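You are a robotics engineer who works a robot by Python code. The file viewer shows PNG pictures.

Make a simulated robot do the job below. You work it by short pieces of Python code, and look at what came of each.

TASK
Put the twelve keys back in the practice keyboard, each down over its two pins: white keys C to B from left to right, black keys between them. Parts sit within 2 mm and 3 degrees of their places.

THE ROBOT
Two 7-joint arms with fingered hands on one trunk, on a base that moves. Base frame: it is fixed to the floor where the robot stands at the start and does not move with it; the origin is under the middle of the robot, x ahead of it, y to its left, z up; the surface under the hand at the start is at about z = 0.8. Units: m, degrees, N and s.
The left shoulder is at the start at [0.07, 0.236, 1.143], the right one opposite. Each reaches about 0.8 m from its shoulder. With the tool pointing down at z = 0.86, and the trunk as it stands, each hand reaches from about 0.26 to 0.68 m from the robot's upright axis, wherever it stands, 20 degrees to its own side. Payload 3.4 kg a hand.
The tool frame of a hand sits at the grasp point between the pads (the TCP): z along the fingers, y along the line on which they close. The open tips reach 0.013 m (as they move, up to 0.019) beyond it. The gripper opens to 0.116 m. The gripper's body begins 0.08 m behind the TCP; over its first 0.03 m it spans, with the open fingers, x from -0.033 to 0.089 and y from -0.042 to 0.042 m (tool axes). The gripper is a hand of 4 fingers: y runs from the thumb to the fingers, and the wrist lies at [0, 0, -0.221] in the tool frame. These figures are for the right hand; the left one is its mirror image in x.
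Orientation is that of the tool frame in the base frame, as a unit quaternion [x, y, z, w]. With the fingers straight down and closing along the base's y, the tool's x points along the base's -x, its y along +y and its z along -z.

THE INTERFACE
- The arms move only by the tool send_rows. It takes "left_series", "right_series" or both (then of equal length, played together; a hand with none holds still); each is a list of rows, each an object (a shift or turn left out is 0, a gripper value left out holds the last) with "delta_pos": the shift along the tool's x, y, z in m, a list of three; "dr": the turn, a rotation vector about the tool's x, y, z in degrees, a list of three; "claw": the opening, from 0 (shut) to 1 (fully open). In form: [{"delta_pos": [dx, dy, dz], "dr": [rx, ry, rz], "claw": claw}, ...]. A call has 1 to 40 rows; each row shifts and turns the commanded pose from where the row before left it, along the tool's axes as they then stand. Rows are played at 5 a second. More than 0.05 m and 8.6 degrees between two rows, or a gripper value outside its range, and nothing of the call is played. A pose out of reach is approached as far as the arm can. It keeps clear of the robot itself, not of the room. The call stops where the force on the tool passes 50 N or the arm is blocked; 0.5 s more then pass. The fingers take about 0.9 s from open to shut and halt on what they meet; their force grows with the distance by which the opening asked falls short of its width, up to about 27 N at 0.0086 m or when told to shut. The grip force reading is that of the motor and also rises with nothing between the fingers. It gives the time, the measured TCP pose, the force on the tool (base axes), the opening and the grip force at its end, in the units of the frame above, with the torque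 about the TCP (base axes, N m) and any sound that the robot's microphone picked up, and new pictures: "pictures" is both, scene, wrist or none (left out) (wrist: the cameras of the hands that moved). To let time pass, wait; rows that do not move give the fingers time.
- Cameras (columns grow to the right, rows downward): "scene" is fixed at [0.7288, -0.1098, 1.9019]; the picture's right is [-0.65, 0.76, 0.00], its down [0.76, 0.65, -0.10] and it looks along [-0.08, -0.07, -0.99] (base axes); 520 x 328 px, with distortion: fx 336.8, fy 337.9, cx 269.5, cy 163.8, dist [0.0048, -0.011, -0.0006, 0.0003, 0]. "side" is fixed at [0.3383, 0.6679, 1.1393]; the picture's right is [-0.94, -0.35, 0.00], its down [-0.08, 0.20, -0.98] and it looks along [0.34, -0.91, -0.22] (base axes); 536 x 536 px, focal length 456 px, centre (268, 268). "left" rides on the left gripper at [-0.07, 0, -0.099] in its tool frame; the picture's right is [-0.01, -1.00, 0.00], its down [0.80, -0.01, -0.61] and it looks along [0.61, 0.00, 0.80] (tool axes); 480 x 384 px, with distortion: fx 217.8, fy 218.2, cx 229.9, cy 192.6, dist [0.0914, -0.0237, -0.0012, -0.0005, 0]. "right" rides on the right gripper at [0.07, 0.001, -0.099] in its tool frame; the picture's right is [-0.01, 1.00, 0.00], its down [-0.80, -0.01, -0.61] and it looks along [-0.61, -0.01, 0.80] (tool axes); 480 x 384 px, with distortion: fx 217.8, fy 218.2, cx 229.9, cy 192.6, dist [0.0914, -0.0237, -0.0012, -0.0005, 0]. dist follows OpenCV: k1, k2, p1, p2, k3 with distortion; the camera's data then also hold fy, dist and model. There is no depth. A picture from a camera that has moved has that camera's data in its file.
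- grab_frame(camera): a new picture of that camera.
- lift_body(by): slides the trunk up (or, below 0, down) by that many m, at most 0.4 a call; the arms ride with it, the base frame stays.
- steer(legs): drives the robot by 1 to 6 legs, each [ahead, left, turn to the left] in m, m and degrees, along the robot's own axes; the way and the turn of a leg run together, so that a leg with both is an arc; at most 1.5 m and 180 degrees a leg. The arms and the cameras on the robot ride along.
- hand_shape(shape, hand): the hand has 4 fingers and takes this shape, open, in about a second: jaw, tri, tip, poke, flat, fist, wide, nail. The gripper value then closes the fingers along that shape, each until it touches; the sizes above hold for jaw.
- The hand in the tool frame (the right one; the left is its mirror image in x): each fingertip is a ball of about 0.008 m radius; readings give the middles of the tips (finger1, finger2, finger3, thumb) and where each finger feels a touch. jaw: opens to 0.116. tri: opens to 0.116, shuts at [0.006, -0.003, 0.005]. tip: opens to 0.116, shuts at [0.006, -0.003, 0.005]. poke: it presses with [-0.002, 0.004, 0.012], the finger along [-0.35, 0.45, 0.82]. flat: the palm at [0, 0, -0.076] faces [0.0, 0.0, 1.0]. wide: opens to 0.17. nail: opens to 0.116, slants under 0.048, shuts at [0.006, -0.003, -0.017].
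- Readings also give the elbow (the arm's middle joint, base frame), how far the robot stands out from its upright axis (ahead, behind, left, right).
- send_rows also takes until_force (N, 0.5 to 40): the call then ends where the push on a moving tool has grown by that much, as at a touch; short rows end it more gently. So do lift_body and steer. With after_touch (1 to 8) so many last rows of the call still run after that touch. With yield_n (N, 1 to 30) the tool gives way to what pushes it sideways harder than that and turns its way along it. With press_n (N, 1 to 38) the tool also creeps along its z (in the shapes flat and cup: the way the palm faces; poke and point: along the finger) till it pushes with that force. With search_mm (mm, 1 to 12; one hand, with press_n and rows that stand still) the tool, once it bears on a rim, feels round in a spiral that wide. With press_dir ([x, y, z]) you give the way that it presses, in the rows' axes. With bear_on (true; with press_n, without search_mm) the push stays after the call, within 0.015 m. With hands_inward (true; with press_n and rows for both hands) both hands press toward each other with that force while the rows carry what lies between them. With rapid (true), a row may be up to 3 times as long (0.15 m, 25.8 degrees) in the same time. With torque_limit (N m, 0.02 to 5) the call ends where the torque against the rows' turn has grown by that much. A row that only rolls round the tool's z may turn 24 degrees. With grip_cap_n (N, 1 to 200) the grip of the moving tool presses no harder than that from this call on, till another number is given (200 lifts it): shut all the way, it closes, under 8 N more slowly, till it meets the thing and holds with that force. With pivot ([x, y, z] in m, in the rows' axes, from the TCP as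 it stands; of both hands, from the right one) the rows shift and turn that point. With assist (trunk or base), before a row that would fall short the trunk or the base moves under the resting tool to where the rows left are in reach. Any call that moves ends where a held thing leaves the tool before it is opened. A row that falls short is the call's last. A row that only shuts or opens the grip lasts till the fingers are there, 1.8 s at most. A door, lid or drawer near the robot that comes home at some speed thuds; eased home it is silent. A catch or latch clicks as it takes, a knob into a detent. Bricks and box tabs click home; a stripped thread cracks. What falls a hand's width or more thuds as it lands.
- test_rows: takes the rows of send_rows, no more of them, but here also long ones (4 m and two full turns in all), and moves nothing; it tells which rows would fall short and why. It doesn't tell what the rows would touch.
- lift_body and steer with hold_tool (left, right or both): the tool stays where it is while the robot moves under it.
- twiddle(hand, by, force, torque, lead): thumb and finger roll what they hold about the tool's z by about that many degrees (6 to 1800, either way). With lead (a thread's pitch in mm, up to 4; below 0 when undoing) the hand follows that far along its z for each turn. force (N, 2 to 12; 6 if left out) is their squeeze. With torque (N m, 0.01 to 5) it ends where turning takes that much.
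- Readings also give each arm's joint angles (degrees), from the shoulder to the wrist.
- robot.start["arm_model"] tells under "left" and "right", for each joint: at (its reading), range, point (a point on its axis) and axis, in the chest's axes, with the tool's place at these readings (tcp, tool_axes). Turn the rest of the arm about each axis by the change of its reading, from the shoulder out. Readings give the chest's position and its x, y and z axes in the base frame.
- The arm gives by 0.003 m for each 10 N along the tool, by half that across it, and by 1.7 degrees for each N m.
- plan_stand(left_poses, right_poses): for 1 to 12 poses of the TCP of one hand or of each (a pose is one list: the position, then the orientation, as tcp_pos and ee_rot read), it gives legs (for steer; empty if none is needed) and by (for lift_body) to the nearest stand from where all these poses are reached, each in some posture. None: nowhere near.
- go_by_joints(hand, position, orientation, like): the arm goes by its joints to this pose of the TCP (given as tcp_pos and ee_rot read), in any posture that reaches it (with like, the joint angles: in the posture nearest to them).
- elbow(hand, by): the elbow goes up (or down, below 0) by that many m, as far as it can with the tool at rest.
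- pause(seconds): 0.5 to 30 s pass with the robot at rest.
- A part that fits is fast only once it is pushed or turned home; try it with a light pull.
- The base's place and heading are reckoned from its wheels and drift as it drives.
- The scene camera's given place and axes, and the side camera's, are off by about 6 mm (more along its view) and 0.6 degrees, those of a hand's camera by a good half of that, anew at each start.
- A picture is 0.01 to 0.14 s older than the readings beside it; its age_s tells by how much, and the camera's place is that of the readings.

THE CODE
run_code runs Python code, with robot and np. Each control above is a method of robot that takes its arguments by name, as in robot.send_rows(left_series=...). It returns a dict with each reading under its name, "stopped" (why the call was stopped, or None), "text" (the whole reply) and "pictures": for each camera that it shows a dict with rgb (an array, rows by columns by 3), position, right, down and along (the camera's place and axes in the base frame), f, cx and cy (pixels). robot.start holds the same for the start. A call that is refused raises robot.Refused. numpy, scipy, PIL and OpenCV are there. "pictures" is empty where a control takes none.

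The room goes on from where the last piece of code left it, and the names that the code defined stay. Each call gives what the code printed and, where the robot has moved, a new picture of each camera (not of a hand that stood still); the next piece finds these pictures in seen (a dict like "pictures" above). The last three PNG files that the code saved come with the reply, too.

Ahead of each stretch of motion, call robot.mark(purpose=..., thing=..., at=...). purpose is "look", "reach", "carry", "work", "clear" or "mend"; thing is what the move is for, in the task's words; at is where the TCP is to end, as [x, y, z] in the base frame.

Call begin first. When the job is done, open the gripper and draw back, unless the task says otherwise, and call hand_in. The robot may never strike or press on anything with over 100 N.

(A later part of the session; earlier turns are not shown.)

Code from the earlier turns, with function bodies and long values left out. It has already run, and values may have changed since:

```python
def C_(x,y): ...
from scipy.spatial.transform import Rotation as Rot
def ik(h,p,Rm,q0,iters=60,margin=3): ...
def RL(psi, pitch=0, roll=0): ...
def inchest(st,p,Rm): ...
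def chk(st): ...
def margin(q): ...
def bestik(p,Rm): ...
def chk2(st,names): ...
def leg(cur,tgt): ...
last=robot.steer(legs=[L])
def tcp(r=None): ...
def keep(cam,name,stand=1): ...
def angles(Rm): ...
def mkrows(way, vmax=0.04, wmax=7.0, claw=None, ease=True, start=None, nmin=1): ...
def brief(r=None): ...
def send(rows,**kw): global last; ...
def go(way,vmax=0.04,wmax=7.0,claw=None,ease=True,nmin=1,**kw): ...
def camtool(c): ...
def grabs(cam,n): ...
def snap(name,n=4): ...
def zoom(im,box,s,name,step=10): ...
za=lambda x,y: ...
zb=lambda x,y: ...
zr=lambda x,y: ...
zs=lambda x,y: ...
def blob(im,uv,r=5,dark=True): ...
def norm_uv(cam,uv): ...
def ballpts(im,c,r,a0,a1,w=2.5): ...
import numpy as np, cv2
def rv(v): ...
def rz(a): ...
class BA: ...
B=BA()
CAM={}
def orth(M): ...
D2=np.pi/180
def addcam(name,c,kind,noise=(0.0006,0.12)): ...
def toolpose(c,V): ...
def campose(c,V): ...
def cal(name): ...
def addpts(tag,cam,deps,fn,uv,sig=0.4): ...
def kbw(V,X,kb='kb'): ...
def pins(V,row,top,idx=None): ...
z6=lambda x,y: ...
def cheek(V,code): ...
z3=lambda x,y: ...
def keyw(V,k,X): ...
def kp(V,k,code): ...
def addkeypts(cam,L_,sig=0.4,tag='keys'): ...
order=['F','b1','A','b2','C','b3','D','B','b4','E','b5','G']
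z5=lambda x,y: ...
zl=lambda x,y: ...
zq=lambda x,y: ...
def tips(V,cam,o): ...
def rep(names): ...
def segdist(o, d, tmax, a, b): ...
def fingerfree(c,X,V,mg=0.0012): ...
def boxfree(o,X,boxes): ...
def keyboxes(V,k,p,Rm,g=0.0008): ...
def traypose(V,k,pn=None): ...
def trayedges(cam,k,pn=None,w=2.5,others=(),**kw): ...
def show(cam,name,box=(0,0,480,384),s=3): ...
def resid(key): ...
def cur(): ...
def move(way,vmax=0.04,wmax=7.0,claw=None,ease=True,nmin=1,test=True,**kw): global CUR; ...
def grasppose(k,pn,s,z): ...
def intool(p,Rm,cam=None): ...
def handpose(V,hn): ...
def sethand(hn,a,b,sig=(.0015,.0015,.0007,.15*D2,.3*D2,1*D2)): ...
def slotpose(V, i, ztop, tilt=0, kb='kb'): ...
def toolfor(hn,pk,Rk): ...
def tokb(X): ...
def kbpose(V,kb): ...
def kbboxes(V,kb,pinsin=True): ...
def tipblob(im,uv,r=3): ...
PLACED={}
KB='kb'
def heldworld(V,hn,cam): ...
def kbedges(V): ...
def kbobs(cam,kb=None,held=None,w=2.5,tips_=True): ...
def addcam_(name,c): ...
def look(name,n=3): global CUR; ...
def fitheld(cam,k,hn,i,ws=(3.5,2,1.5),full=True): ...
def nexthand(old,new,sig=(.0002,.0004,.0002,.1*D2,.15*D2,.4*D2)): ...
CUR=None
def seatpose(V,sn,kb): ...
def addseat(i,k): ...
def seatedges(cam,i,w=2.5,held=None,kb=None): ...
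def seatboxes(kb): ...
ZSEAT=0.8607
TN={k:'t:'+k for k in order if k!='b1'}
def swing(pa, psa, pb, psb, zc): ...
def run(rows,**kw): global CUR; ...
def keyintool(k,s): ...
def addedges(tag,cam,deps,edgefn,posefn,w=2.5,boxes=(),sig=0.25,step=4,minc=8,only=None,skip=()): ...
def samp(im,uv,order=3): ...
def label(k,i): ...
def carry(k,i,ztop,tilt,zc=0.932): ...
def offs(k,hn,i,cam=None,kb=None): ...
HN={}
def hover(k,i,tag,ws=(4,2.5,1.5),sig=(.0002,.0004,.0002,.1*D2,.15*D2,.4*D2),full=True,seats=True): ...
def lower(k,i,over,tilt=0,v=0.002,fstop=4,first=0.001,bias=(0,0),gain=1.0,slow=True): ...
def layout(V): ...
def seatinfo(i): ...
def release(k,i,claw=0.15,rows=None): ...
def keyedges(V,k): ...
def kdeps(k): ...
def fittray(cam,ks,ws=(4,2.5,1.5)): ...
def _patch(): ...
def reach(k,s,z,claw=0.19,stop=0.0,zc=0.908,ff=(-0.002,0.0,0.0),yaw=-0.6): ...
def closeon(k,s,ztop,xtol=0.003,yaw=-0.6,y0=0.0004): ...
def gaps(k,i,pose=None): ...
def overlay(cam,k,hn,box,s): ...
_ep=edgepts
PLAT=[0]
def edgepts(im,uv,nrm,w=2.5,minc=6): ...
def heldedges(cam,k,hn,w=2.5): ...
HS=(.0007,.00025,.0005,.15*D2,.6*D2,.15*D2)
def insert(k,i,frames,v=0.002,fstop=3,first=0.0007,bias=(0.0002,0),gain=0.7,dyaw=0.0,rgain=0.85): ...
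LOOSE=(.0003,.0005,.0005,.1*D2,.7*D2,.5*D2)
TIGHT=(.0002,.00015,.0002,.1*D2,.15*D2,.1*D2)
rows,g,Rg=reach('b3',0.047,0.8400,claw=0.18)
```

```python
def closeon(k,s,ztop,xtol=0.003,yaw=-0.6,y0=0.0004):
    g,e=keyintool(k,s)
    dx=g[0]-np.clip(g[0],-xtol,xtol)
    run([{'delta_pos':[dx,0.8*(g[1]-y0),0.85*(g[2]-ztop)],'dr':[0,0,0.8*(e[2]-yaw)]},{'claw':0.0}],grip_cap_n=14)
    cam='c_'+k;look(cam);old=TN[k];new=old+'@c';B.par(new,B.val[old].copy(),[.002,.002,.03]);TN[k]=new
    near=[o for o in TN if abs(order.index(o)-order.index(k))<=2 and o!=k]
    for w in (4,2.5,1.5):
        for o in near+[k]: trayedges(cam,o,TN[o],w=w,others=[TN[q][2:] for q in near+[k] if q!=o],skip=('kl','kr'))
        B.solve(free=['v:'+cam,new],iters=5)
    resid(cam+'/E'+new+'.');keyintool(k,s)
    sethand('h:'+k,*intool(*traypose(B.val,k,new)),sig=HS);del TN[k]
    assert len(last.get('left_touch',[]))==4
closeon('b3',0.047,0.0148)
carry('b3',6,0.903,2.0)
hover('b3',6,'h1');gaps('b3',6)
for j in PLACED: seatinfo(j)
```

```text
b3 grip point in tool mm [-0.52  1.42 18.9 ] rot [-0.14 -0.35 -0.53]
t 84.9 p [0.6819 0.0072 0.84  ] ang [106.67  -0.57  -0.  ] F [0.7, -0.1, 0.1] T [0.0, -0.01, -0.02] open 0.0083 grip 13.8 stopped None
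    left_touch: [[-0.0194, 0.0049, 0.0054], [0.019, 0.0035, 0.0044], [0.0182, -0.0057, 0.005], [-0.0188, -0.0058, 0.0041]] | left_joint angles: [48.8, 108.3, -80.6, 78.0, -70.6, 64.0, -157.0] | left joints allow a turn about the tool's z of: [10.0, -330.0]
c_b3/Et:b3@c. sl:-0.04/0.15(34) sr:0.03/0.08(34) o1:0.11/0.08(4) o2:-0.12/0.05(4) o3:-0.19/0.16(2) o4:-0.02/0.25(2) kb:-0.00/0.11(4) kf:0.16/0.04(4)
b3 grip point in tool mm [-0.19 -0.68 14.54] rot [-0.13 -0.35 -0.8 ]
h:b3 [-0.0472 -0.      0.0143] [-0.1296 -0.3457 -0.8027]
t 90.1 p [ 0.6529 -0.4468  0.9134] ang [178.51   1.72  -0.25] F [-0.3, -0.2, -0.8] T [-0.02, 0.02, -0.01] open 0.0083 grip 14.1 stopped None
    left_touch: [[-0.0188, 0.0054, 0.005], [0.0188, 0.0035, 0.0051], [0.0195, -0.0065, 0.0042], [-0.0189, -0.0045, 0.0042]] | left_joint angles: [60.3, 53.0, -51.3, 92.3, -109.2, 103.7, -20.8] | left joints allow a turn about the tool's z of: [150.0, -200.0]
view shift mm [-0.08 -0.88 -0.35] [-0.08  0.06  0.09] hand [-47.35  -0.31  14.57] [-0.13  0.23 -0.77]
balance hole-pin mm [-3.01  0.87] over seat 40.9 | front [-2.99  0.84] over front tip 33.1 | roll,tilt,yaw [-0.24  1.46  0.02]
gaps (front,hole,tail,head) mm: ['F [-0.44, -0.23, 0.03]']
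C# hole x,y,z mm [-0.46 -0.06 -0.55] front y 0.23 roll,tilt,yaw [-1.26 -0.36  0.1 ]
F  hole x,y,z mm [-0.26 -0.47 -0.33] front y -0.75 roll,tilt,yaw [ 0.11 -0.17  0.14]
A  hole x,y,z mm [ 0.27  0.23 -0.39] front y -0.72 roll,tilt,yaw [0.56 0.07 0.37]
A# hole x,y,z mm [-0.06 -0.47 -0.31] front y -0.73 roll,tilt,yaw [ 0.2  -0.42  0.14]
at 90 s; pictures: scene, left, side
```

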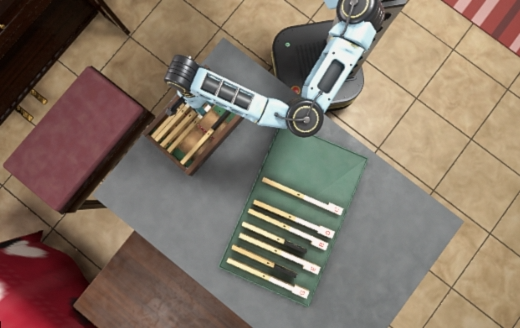

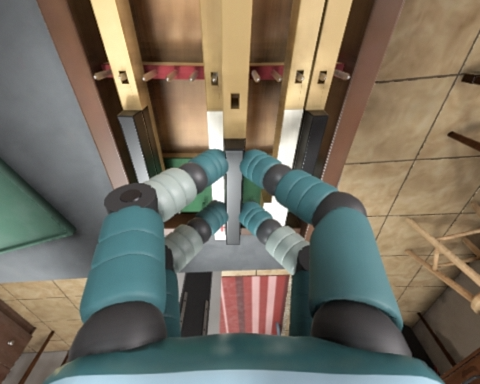

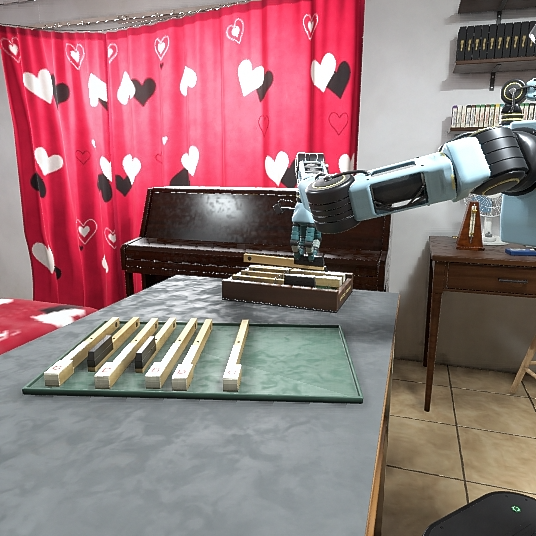

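```python
def approach(k,i,tilt,over=0.029,bias=(0.0002,0),dyaw=0.0,gain=0.75):
    insert(k,i,[(over+0.002,tilt),(over,tilt)],v=0.005,fstop=None,first=0.004,bias=bias,gain=gain,dyaw=dyaw)
    r=hover(k,i,'h2',sig=TIGHT,full=False);gaps(k,i);return r
approach('b3',6,1.5,bias=(0,-0.0002),dyaw=0.15);
```

```text
t 91.2 p [ 0.6573 -0.448   0.9005] ang [178.62   1.95  -0.02] F [1.3, 0.0, -1.4] T [0.02, 0.06, 0.0] open 0.0082 grip 14.5 stopped None
    left_touch: [[-0.0186, 0.0043, 0.0053], [0.0191, 0.0043, 0.0045], [0.0194, -0.0061, 0.0053], [-0.0194, -0.0052, 0.0038]] | left_joint angles: [59.3, 52.8, -51.9, 91.4, -110.0, 101.8, -21.4] | left joints allow a turn about the tool's z of: [150.0, -200.0]
view shift mm [ 0.08  0.43 -0.72] [-0.04  0.08  0.11] hand [-47.32  -0.41  14.65] [-0.12  0.22 -0.69]
balance hole-pin mm [ 0.17 -0.7 ] over seat 28.3 | front [ 0.2  -0.58] over front tip 20.5 | roll,tilt,yaw [-0.11  1.47 -0.09]
gaps (front,hole,tail,head) mm: ['F [0.96, 1.34, 1.83]']
at 91 s; pictures: scene, left, side
```

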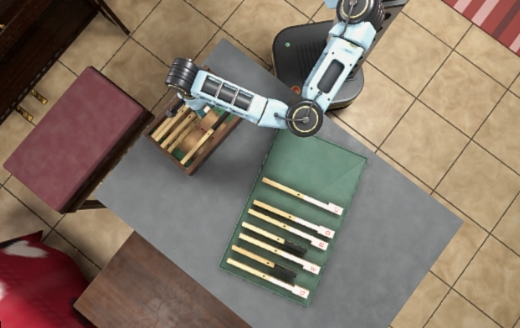

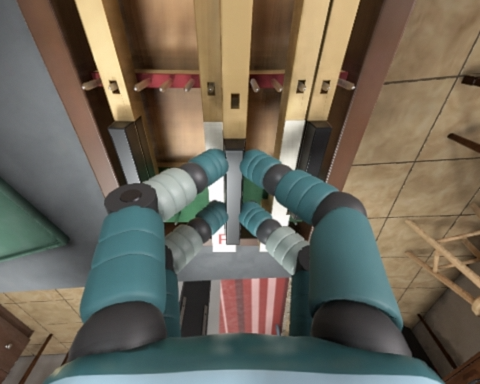

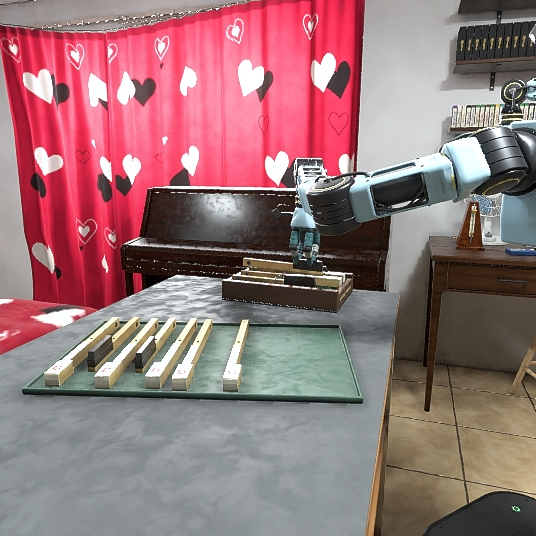

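```python
insert('b3',6,[(0.006,1.4),(0.0008,0.1)],bias=(0,-0.0002),dyaw=0.0,gain=0.3,rgain=0.5)
a,f,o=hover('b3',6,'h3',sig=LOOSE,full=False);gaps('b3',6)
if o<0.003 and np.abs(f).max()<0.0015:
    release('b3',6,claw=0.14);zoom(CAM['r_b3']['rgb'],(100,50,380,290),4,'a.png')
```

```text
t 94.9 p [ 0.6566 -0.4486  0.8761] ang [178.62   0.8   -0.01] F [0.1, 0.4, -0.2] T [0.03, -0.01, -0.01] open 0.0079 grip 14.2 stopped None
    left_touch: [[-0.0187, 0.0052, 0.0052], [0.0186, 0.004, 0.0052], [0.0195, -0.0064, 0.0051], [-0.0194, -0.0053, 0.0034]] | left_joint angles: [57.0, 52.4, -52.8, 89.6, -110.4, 98.9, -22.5] | left joints allow a turn about the tool's z of: [150.0, -200.0]
view shift mm [ 0.55 -1.38 -0.6 ] [0.08 0.01 0.07] hand [-47.46  -0.42  14.82] [-0.13  0.36 -0.63]
balance hole-pin mm [-0.2 -0.4] over seat 1.4 | front [-0.2  -0.29] over front tip -4.7 | roll,tilt,yaw [-0.02  0.26 -0.08]
gaps (front,hole,tail,head) mm: ['F [0.68, 1.03, 1.5]']
t 95.8 p [ 0.6562 -0.4486  0.8763] ang [178.62   0.8   -0.01] F [-0.3, 0.0, 0.4] T [-0.02, -0.01, 0.0] open 0.0141 grip 0.0 stopped None
    left_mean force: [0.4, 0.09, 0.02] | left_joint angles: [57.0, 52.4, -52.8, 89.6, -110.4, 98.9, -22.4] | left joints allow a turn about the tool's z of: [150.0, -200.0]
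r_b3/S6. sl:-0.03/0.13(33) sr:0.06/0.10(33) o2:-0.15/0.19(4) o3:-0.21/0.07(2) kb:0.13/0.03(4) kf:-0.06/0.08(4)
F# hole x,y,z mm [-0.42 -0.46 -0.81] front y -0.64 roll,tilt,yaw [ 0.01 -0.47  0.13]
at 96 s; pictures: scene, left, side, a.png
```

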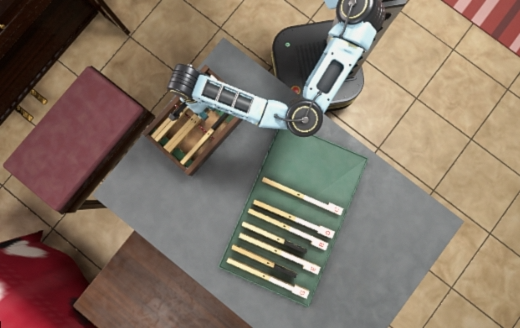

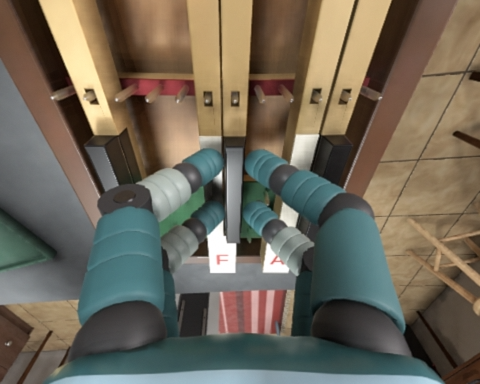

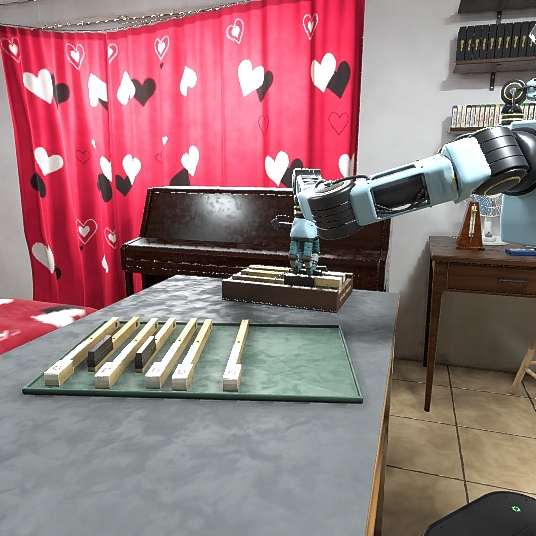

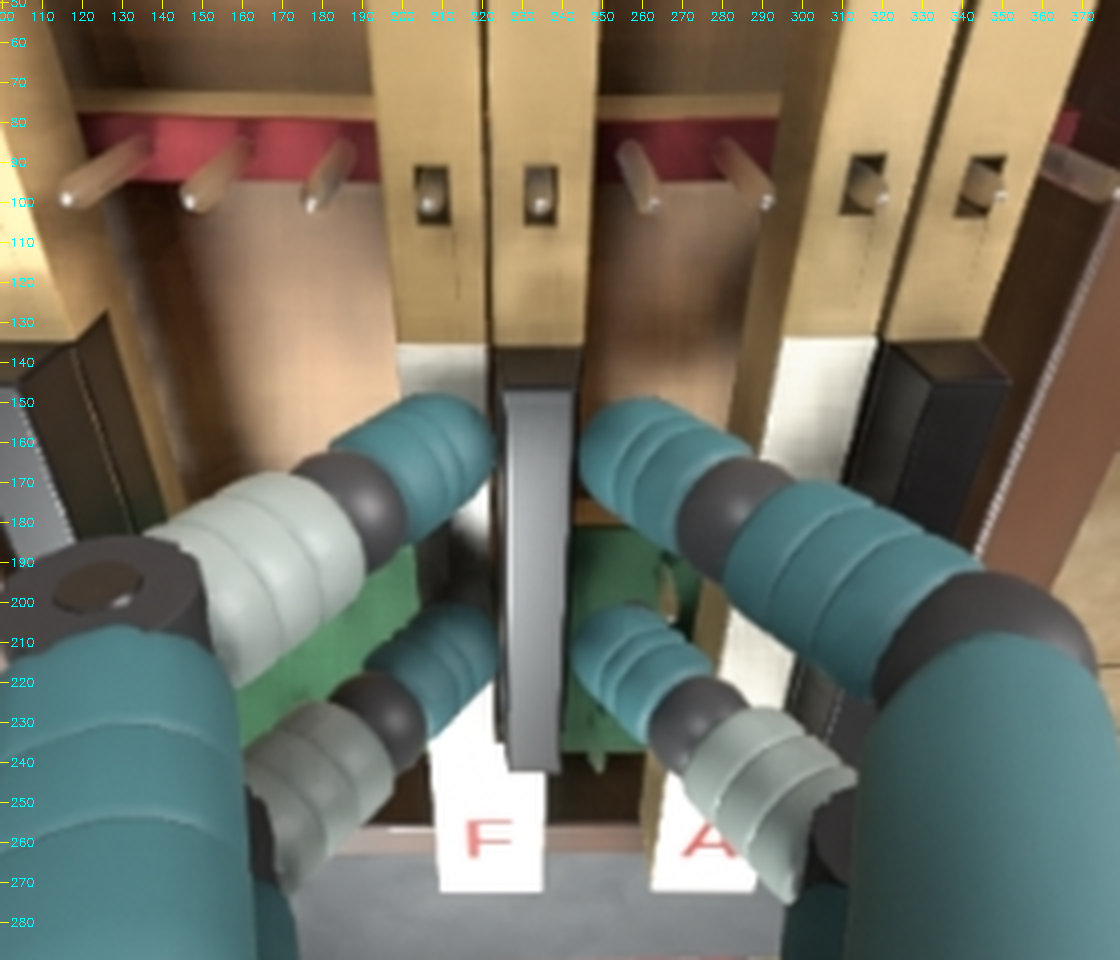

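```python
rows,g,Rg=reach('C',-0.033,0.8275,claw=0.195)
run(rows)
look('g_C');fittray('g_C',['C','D','B']);resid('g_C/Et:C.');g,e=keyintool('C',-0.033);show('g_C','a.png',s=2);
```

```text
t 99.7 p [ 0.6736 -0.0747  0.8274] ang [106.58   0.07   0.09] F [-0.6, -0.5, 0.2] T [0.01, 0.01, 0.03] open 0.0212 grip 0.0 stopped None
    left_joint angles: [40.5, 107.1, -72.0, 90.8, -75.5, 60.5, -141.4] | left joints allow a turn about the tool's z of: [30.0, -360.0]
g_C/Et:C. sl:0.02/0.12(62) sr:0.02/0.12(62) o1:0.10/0.01(2) o2:0.17/0.04(2) o3:-0.05/0.00(2) o4:-0.28/0.00(2) wb:0.25/0.04(5) il:0.05/0.09(14) ir:-0.01/0.11(14) hl:-0.25/0.15(6) hr:-0.01/0.12(6) hf:-0.08/0.04(6)
C grip point in tool mm [ 0.35 -0.71  1.7 ] rot [-0.24  0.   -0.74]
at 100 s; pictures: scene, left, side, a.png
```

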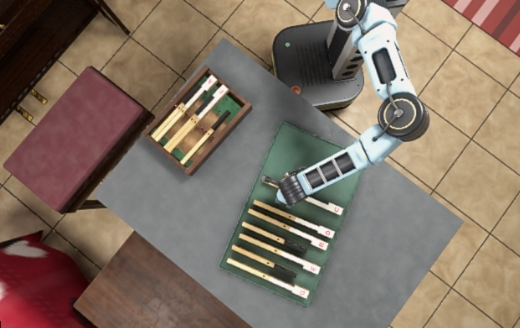

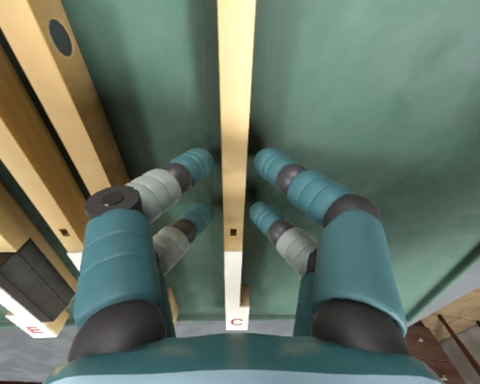

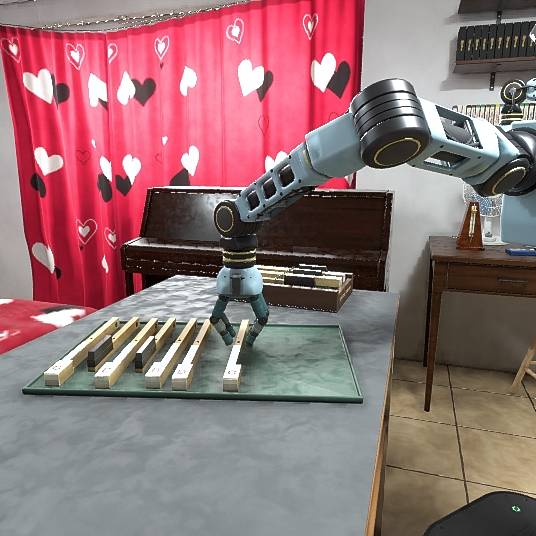

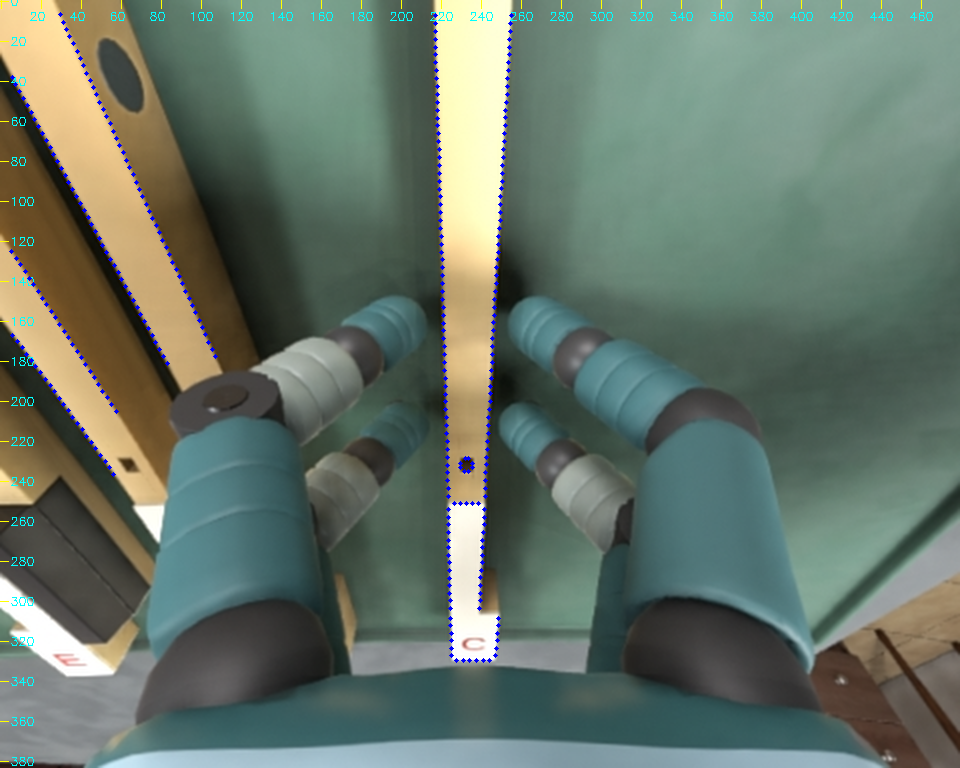

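```python
closeon('C',-0.033,0.0022,xtol=0.0015)
carry('C',0,0.909,4.5,zc=0.934)
hover('C',0,'h1');gaps('C',0);resid('h1_C/H.');resid('h1_C/Hs.');show('h1_C','a.png');
```

```text
C grip point in tool mm [ 0.35 -0.71  1.7 ] rot [-0.24  0.   -0.74]
t 101.1 p [ 0.671  -0.0754  0.8257] ang [106.58   0.07   0.09] F [0.1, 0.0, 0.7] T [0.0, 0.03, 0.02] open 0.0079 grip 14.2 stopped None
    left_touch: [[-0.0191, 0.0083, 0.005], [0.0179, 0.0076, 0.0044], [0.0193, -0.0063, 0.0036], [-0.0182, -0.005, 0.004]] | left_joint angles: [40.5, 107.2, -72.1, 91.1, -75.6, 60.3, -141.2] | left joints allow a turn about the tool's z of: [30.0, -360.0]
c_C/Et:C@c. sl:-0.01/0.12(47) sr:-0.01/0.13(49) o1:0.09/0.03(2) o2:-0.17/0.02(2) o3:-0.09/0.05(2) o4:-0.32/0.01(2) wb:0.33/0.17(5) il:0.02/0.12(14) ir:0.02/0.11(14) hl:-0.04/0.20(6) hr:0.03/0.12(6) hf:-0.03/0.06(6)
C grip point in tool mm [0.81 0.83 1.06] rot [-0.13 -0.01 -1.22]
h:C [0.0338 0.0001 0.0011] [-0.1319 -0.0112 -1.2212]
t 105.1 p [ 0.7367 -0.3665  0.9137] ang [178.17   4.13   0.05] F [0.5, -0.4, -0.6] T [-0.01, -0.03, 0.0] open 0.0079 grip 13.3 stopped None
    left_touch: [[-0.0187, 0.0071, 0.0049], [0.0185, 0.0071, 0.0038], [0.019, -0.006, 0.0045], [-0.0191, -0.0043, 0.0038]] | left_joint angles: [56.2, 59.0, -43.4, 80.8, -113.0, 100.3, -40.1] | left joints allow a turn about the tool's z of: [130.0, -220.0]
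view shift mm [-0.52  0.17 -0.6 ] [-0.05  0.02  0.13] hand [33.83  0.14  0.77] [-0.12 -0.49 -1.04]
balance hole-pin mm [-1.02  1.49] over seat 49.0 | front [-0.63  1.99] over front tip 33.1 | roll,tilt,yaw [-0.03  4.67 -0.24]
gaps (front,hole,tail,head) mm: ['C# [3.26, 2.83, 2.27]']
h1_C/H. o1:-0.00/0.00(2) o2:-0.10/0.10(2) o3:-0.12/0.00(2) o4:-0.69/0.00(2) wb:0.20/0.04(5) hf:-0.02/0.03(6)
h1_C/Hs. sl:0.02/0.12(32) sr:-0.02/0.16(18) il:0.01/0.16(14) ir:0.03/0.18(14) hl:0.14/0.11(6) hr:-0.02/0.16(6)
at 105 s; pictures: scene, left, side, a.png
```

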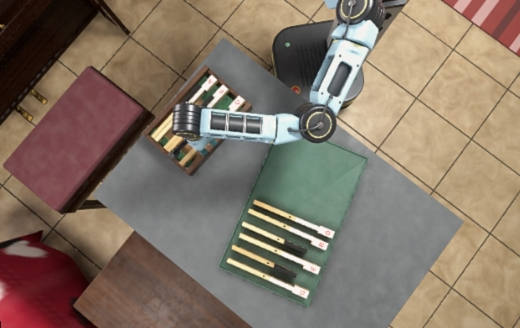

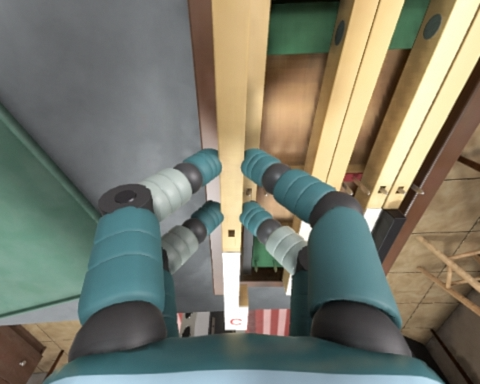

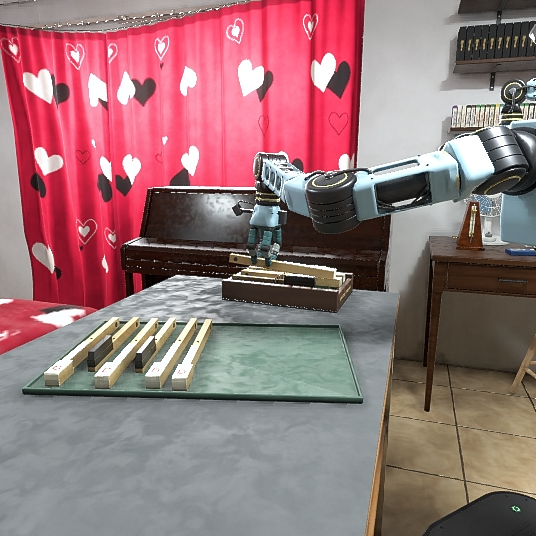

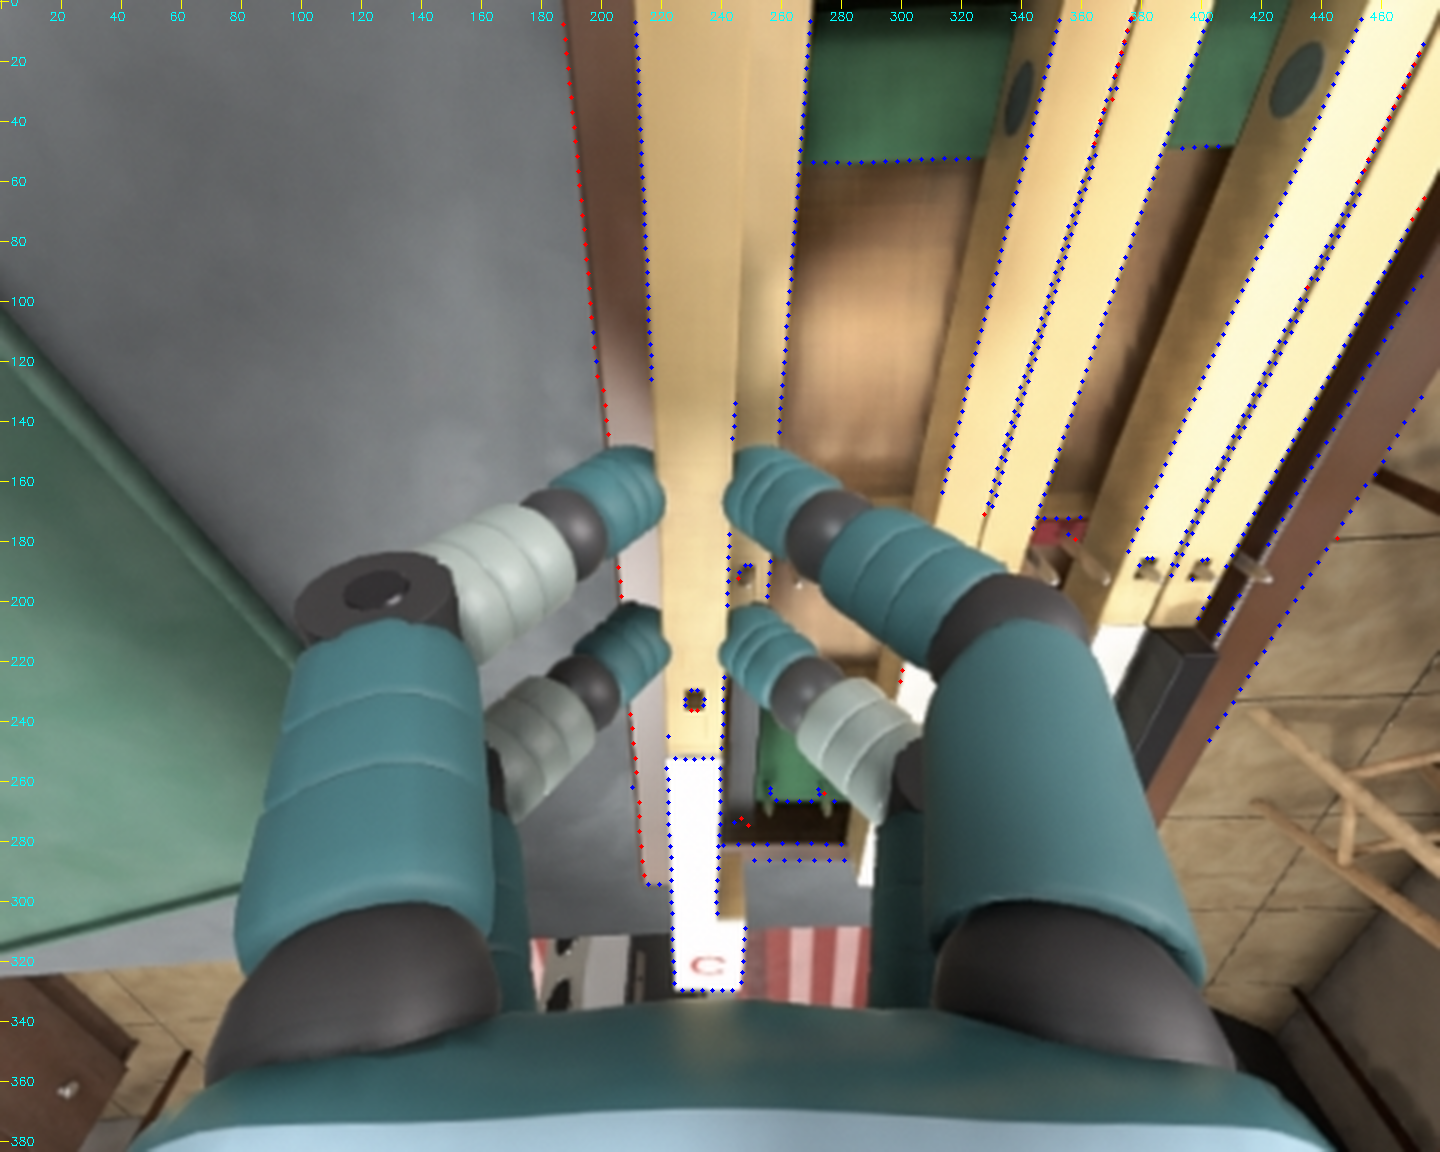

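```python
approach('C',0,4.8,bias=(0.0001,0.0001),gain=0.65);
```

```text
t 106.7 p [ 0.7391 -0.3663  0.8919] ang [178.17   4.13   0.05] F [-0.2, 0.1, 0.2] T [0.03, -0.03, 0.0] open 0.0079 grip 14.0 stopped None
    left_touch: [[-0.0186, 0.0084, 0.0044], [0.0178, 0.0075, 0.0038], [0.0187, -0.0061, 0.0044], [-0.0185, -0.0049, 0.0033]] | left_joint angles: [54.4, 58.6, -44.2, 80.0, -113.6, 97.6, -40.2] | left joints allow a turn about the tool's z of: [130.0, -220.0]
view shift mm [-0.4   0.54 -0.07] [-0.06  0.03  0.07] hand [33.82  0.14  0.74] [-0.12 -0.49 -1.04]
balance hole-pin mm [-0.09  0.31] over seat 28.9 | front [0.3  0.82] over front tip 13.1 | roll,tilt,yaw [ 0.04  4.67 -0.24]
gaps (front,hole,tail,head) mm: ['C# [2.05, 1.65, 1.12]']
at 107 s; pictures: scene, left, side
```

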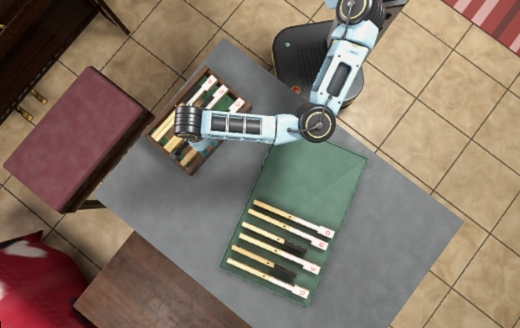

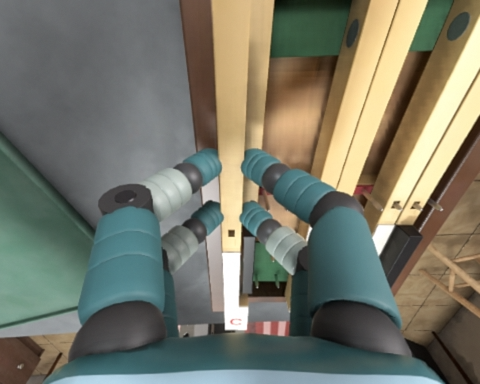

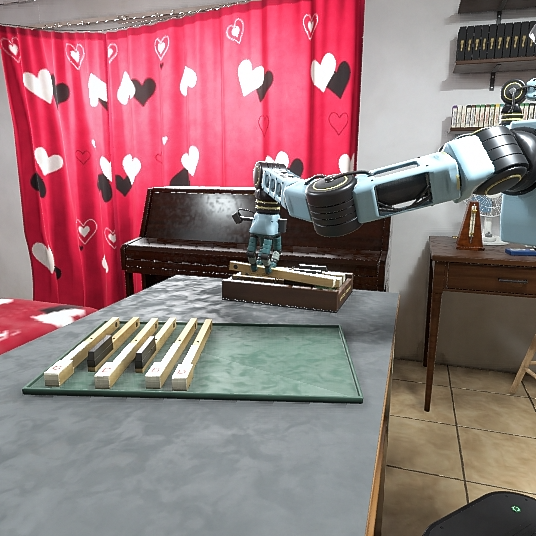

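```python
insert('C',0,[(0.0125,4.8)],bias=(0.0001,0.0),gain=0.5,rgain=1.0)
a,f,o=hover('C',0,'h3',sig=LOOSE,full=False);gaps('C',0);zoom(CAM['h3_C']['rgb'],(160,150,310,335),5,'a.png');
```

```text
t 109.3 p [ 0.7379 -0.3673  0.8777] ang [178.62   4.7   -0.17] F [-0.6, -0.7, 0.1] T [0.0, 0.03, 0.02] open 0.008 grip 13.9 stopped stopped in row 9 (left hand): the force on the tool changed by as much as was asked; the commanded pose now lies on the row's line, as far along as the tool got
    left_touch: [[-0.0186, 0.0085, 0.0041], [0.0183, 0.0075, 0.004], [0.0192, -0.0064, 0.0052], [-0.0193, -0.0048, 0.0038]] | left_joint angles: [52.7, 58.6, -44.7, 80.1, -114.2, 95.3, -39.5] | left joints allow a turn about the tool's z of: [130.0, -230.0] | stopped in row 9 (left hand): the force on the tool changed by as much as was asked; the commanded pose now lies on the row's line, as far along as the tool got
view shift mm [-0.17  0.08 -1.24] [-0.05  0.1   0.04] hand [33.73  0.35  0.59] [-0.11 -0.51 -0.83]
balance hole-pin mm [ 0.31 -0.14] over seat 13.9 | front [ 0.8  -0.01] over front tip -3.1 | roll,tilt,yaw [ 0.    5.17 -0.06]
gaps (front,hole,tail,head) mm: ['C# [1.3, 1.19, 1.06]']
at 109 s; pictures: scene, left, side, a.png
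```

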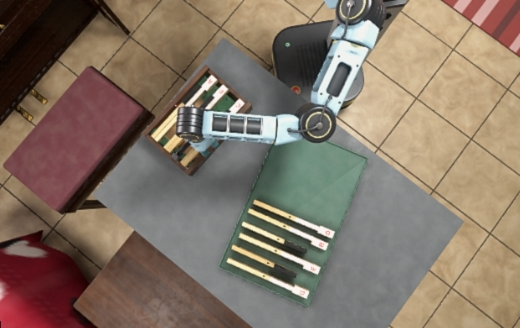

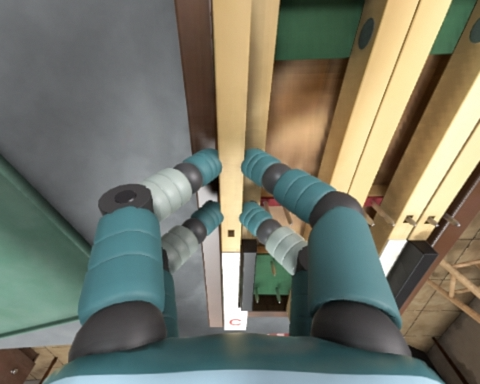

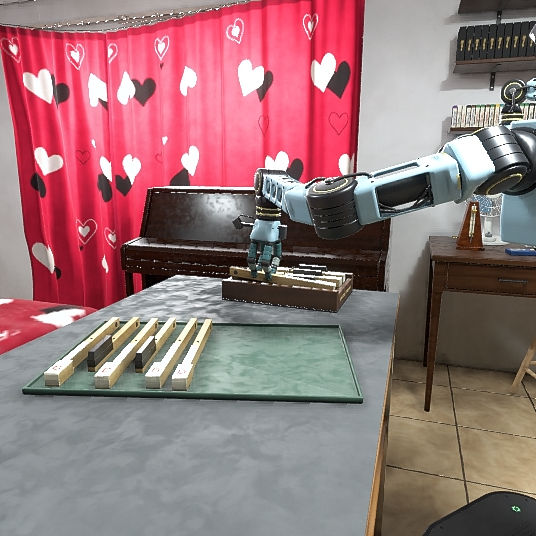

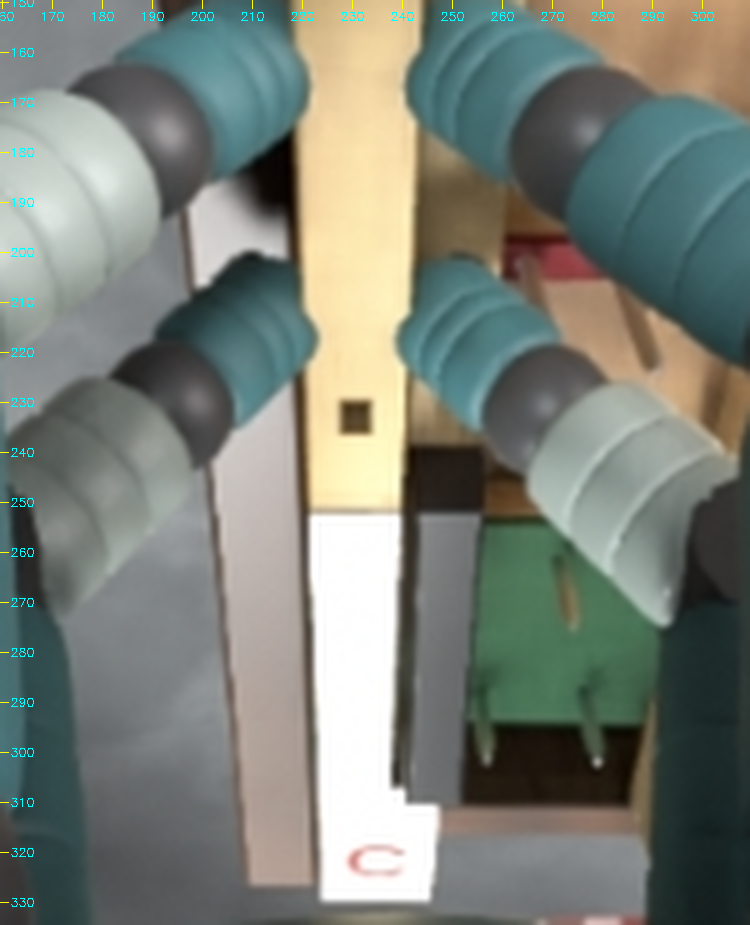

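```python
release('C',0,claw=0.15)
zoom(CAM['r_C']['rgb'],(160,150,310,335),5,'a.png');seatinfo(1)
sd2,_=grabs('side',4);zoom(sd2['rgb'],(215,235,360,320),10,'c.png',10);
```

```text
t 110.3 p [ 0.7382 -0.3672  0.8779] ang [178.62   4.81  -0.17] F [-0.4, 0.0, 0.9] T [-0.03, 0.02, 0.01] open 0.0164 grip 0.0 stopped None
    left_mean force: [-0.37, -0.01, 0.17] | left_joint angles: [52.7, 58.6, -44.7, 80.1, -114.3, 95.3, -39.5] | left joints allow a turn about the tool's z of: [130.0, -230.0]
r_C/S0. sl:-0.07/0.15(55) sr:0.02/0.11(59) o1:0.12/0.06(2) o3:-0.27/0.01(2) wb:0.15/0.02(4) il:0.09/0.16(16) ir:-0.03/0.09(16) hl:-0.05/0.03(7) hr:-0.05/0.15(4) hf:-0.03/0.02(6)
C  hole x,y,z mm [ 0.37  0.18 -0.15] front y 0.33 roll,tilt,yaw [ 0.02  0.14 -0.08]
C# hole x,y,z mm [-0.55  0.01 -0.39] front y 0.40 roll,tilt,yaw [-1.1  -0.21 -0.01]
at 110 s; pictures: scene, left, side, a.png, c.png
```

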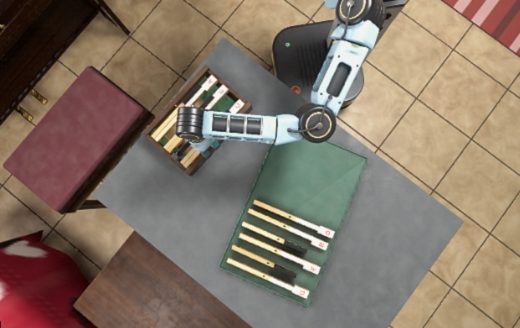

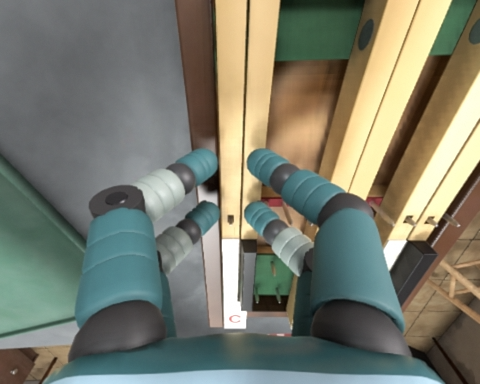

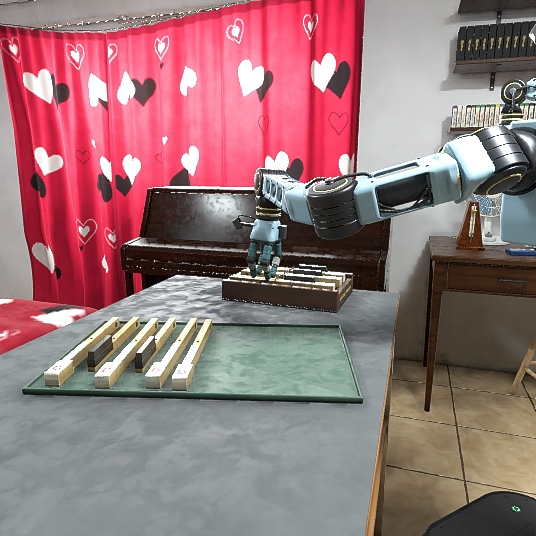

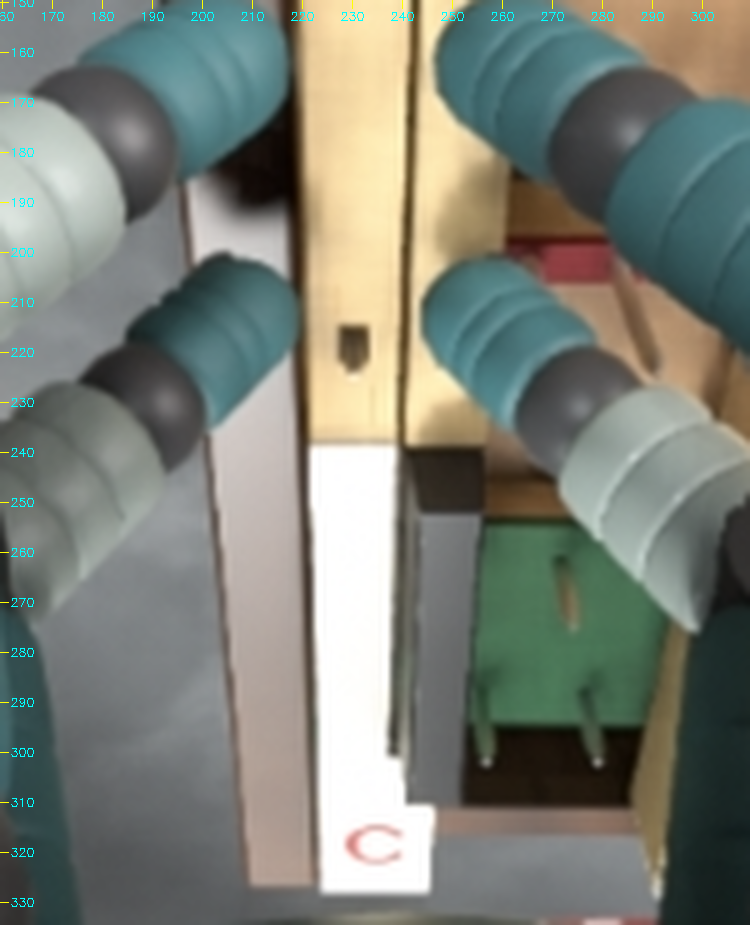

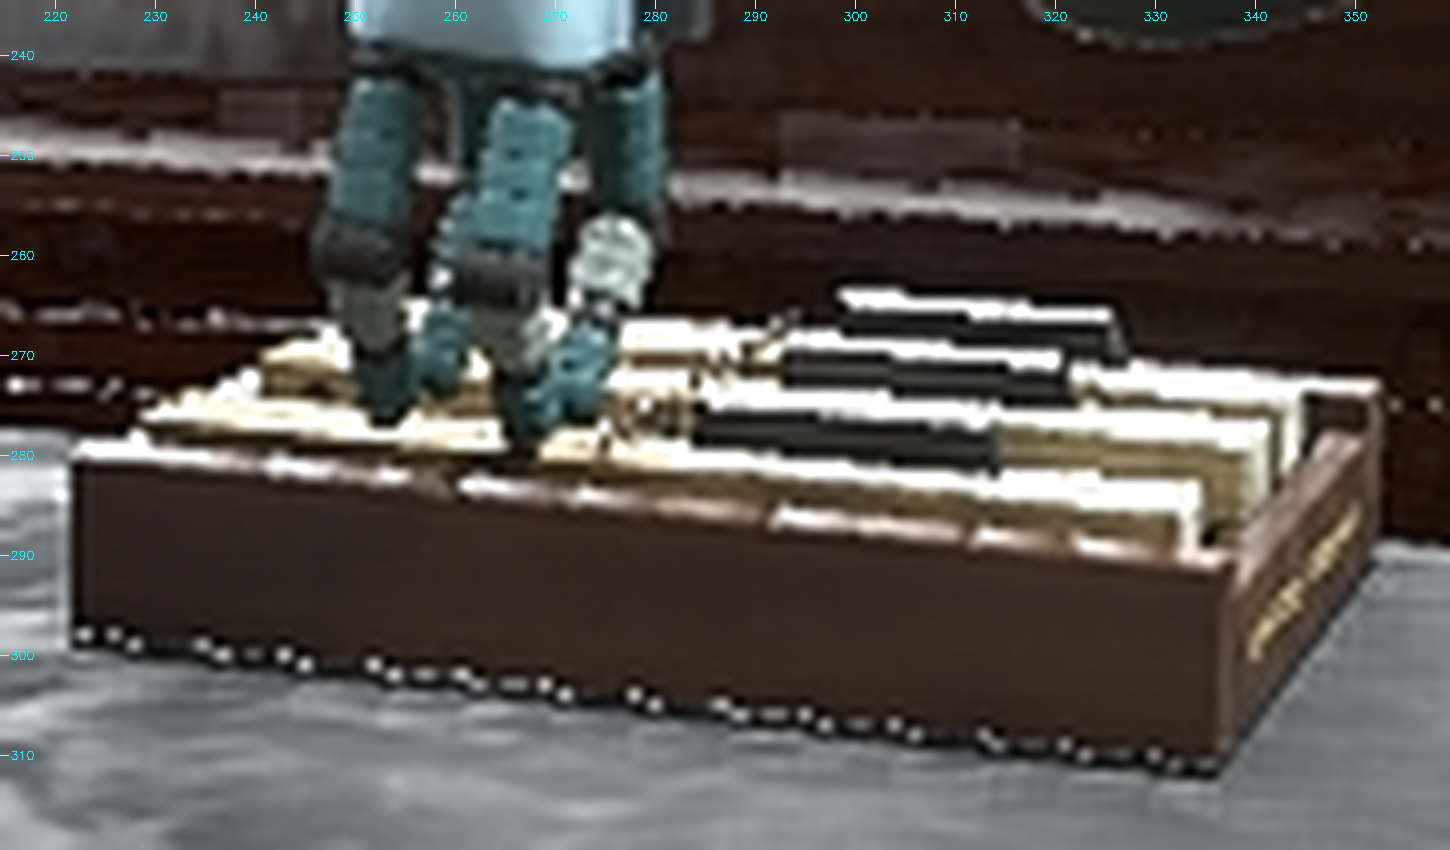

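```python
rows,g,Rg=reach('D',-0.033,0.8278,claw=0.17,stop=0.018)
run(rows)
look('p_D');fittray('p_D',['D','B','b4']);resid('p_D/Et:D.');g,e=keyintool('D',-0.033);keyintool('B',-0.033);show('p_D','a.png',s=2);
```

```text
t 114.7 p [ 0.7421 -0.0515  0.8449] ang [107.57  -0.12   0.23] F [-0.4, 0.6, 0.2] T [-0.04, 0.01, 0.03] open 0.0198 grip 0.0 stopped None
    left_joint angles: [33.3, 94.7, -54.7, 66.3, -77.4, 72.5, -151.5] | left joints allow a turn about the tool's z of: [20.0, -320.0]
p_D/Et:D. sl:-0.05/0.11(57) sr:-0.01/0.14(57) o1:0.01/0.03(2) o2:0.04/0.03(2) o3:-0.09/0.01(2) o4:-0.37/0.00(2) wb:0.15/0.28(4) il:0.10/0.14(14) ir:0.02/0.10(14) hl:0.07/0.19(6) hr:0.07/0.16(6) hf:0.10/0.03(5)
D grip point in tool mm [ 0.15  1.94 20.8 ] rot [-0.26 -0.05 -0.59]
B grip point in tool mm [-4.44 35.6  20.64] rot [-0.27 -0.05  0.39]
at 115 s; pictures: scene, left, side, a.png
```

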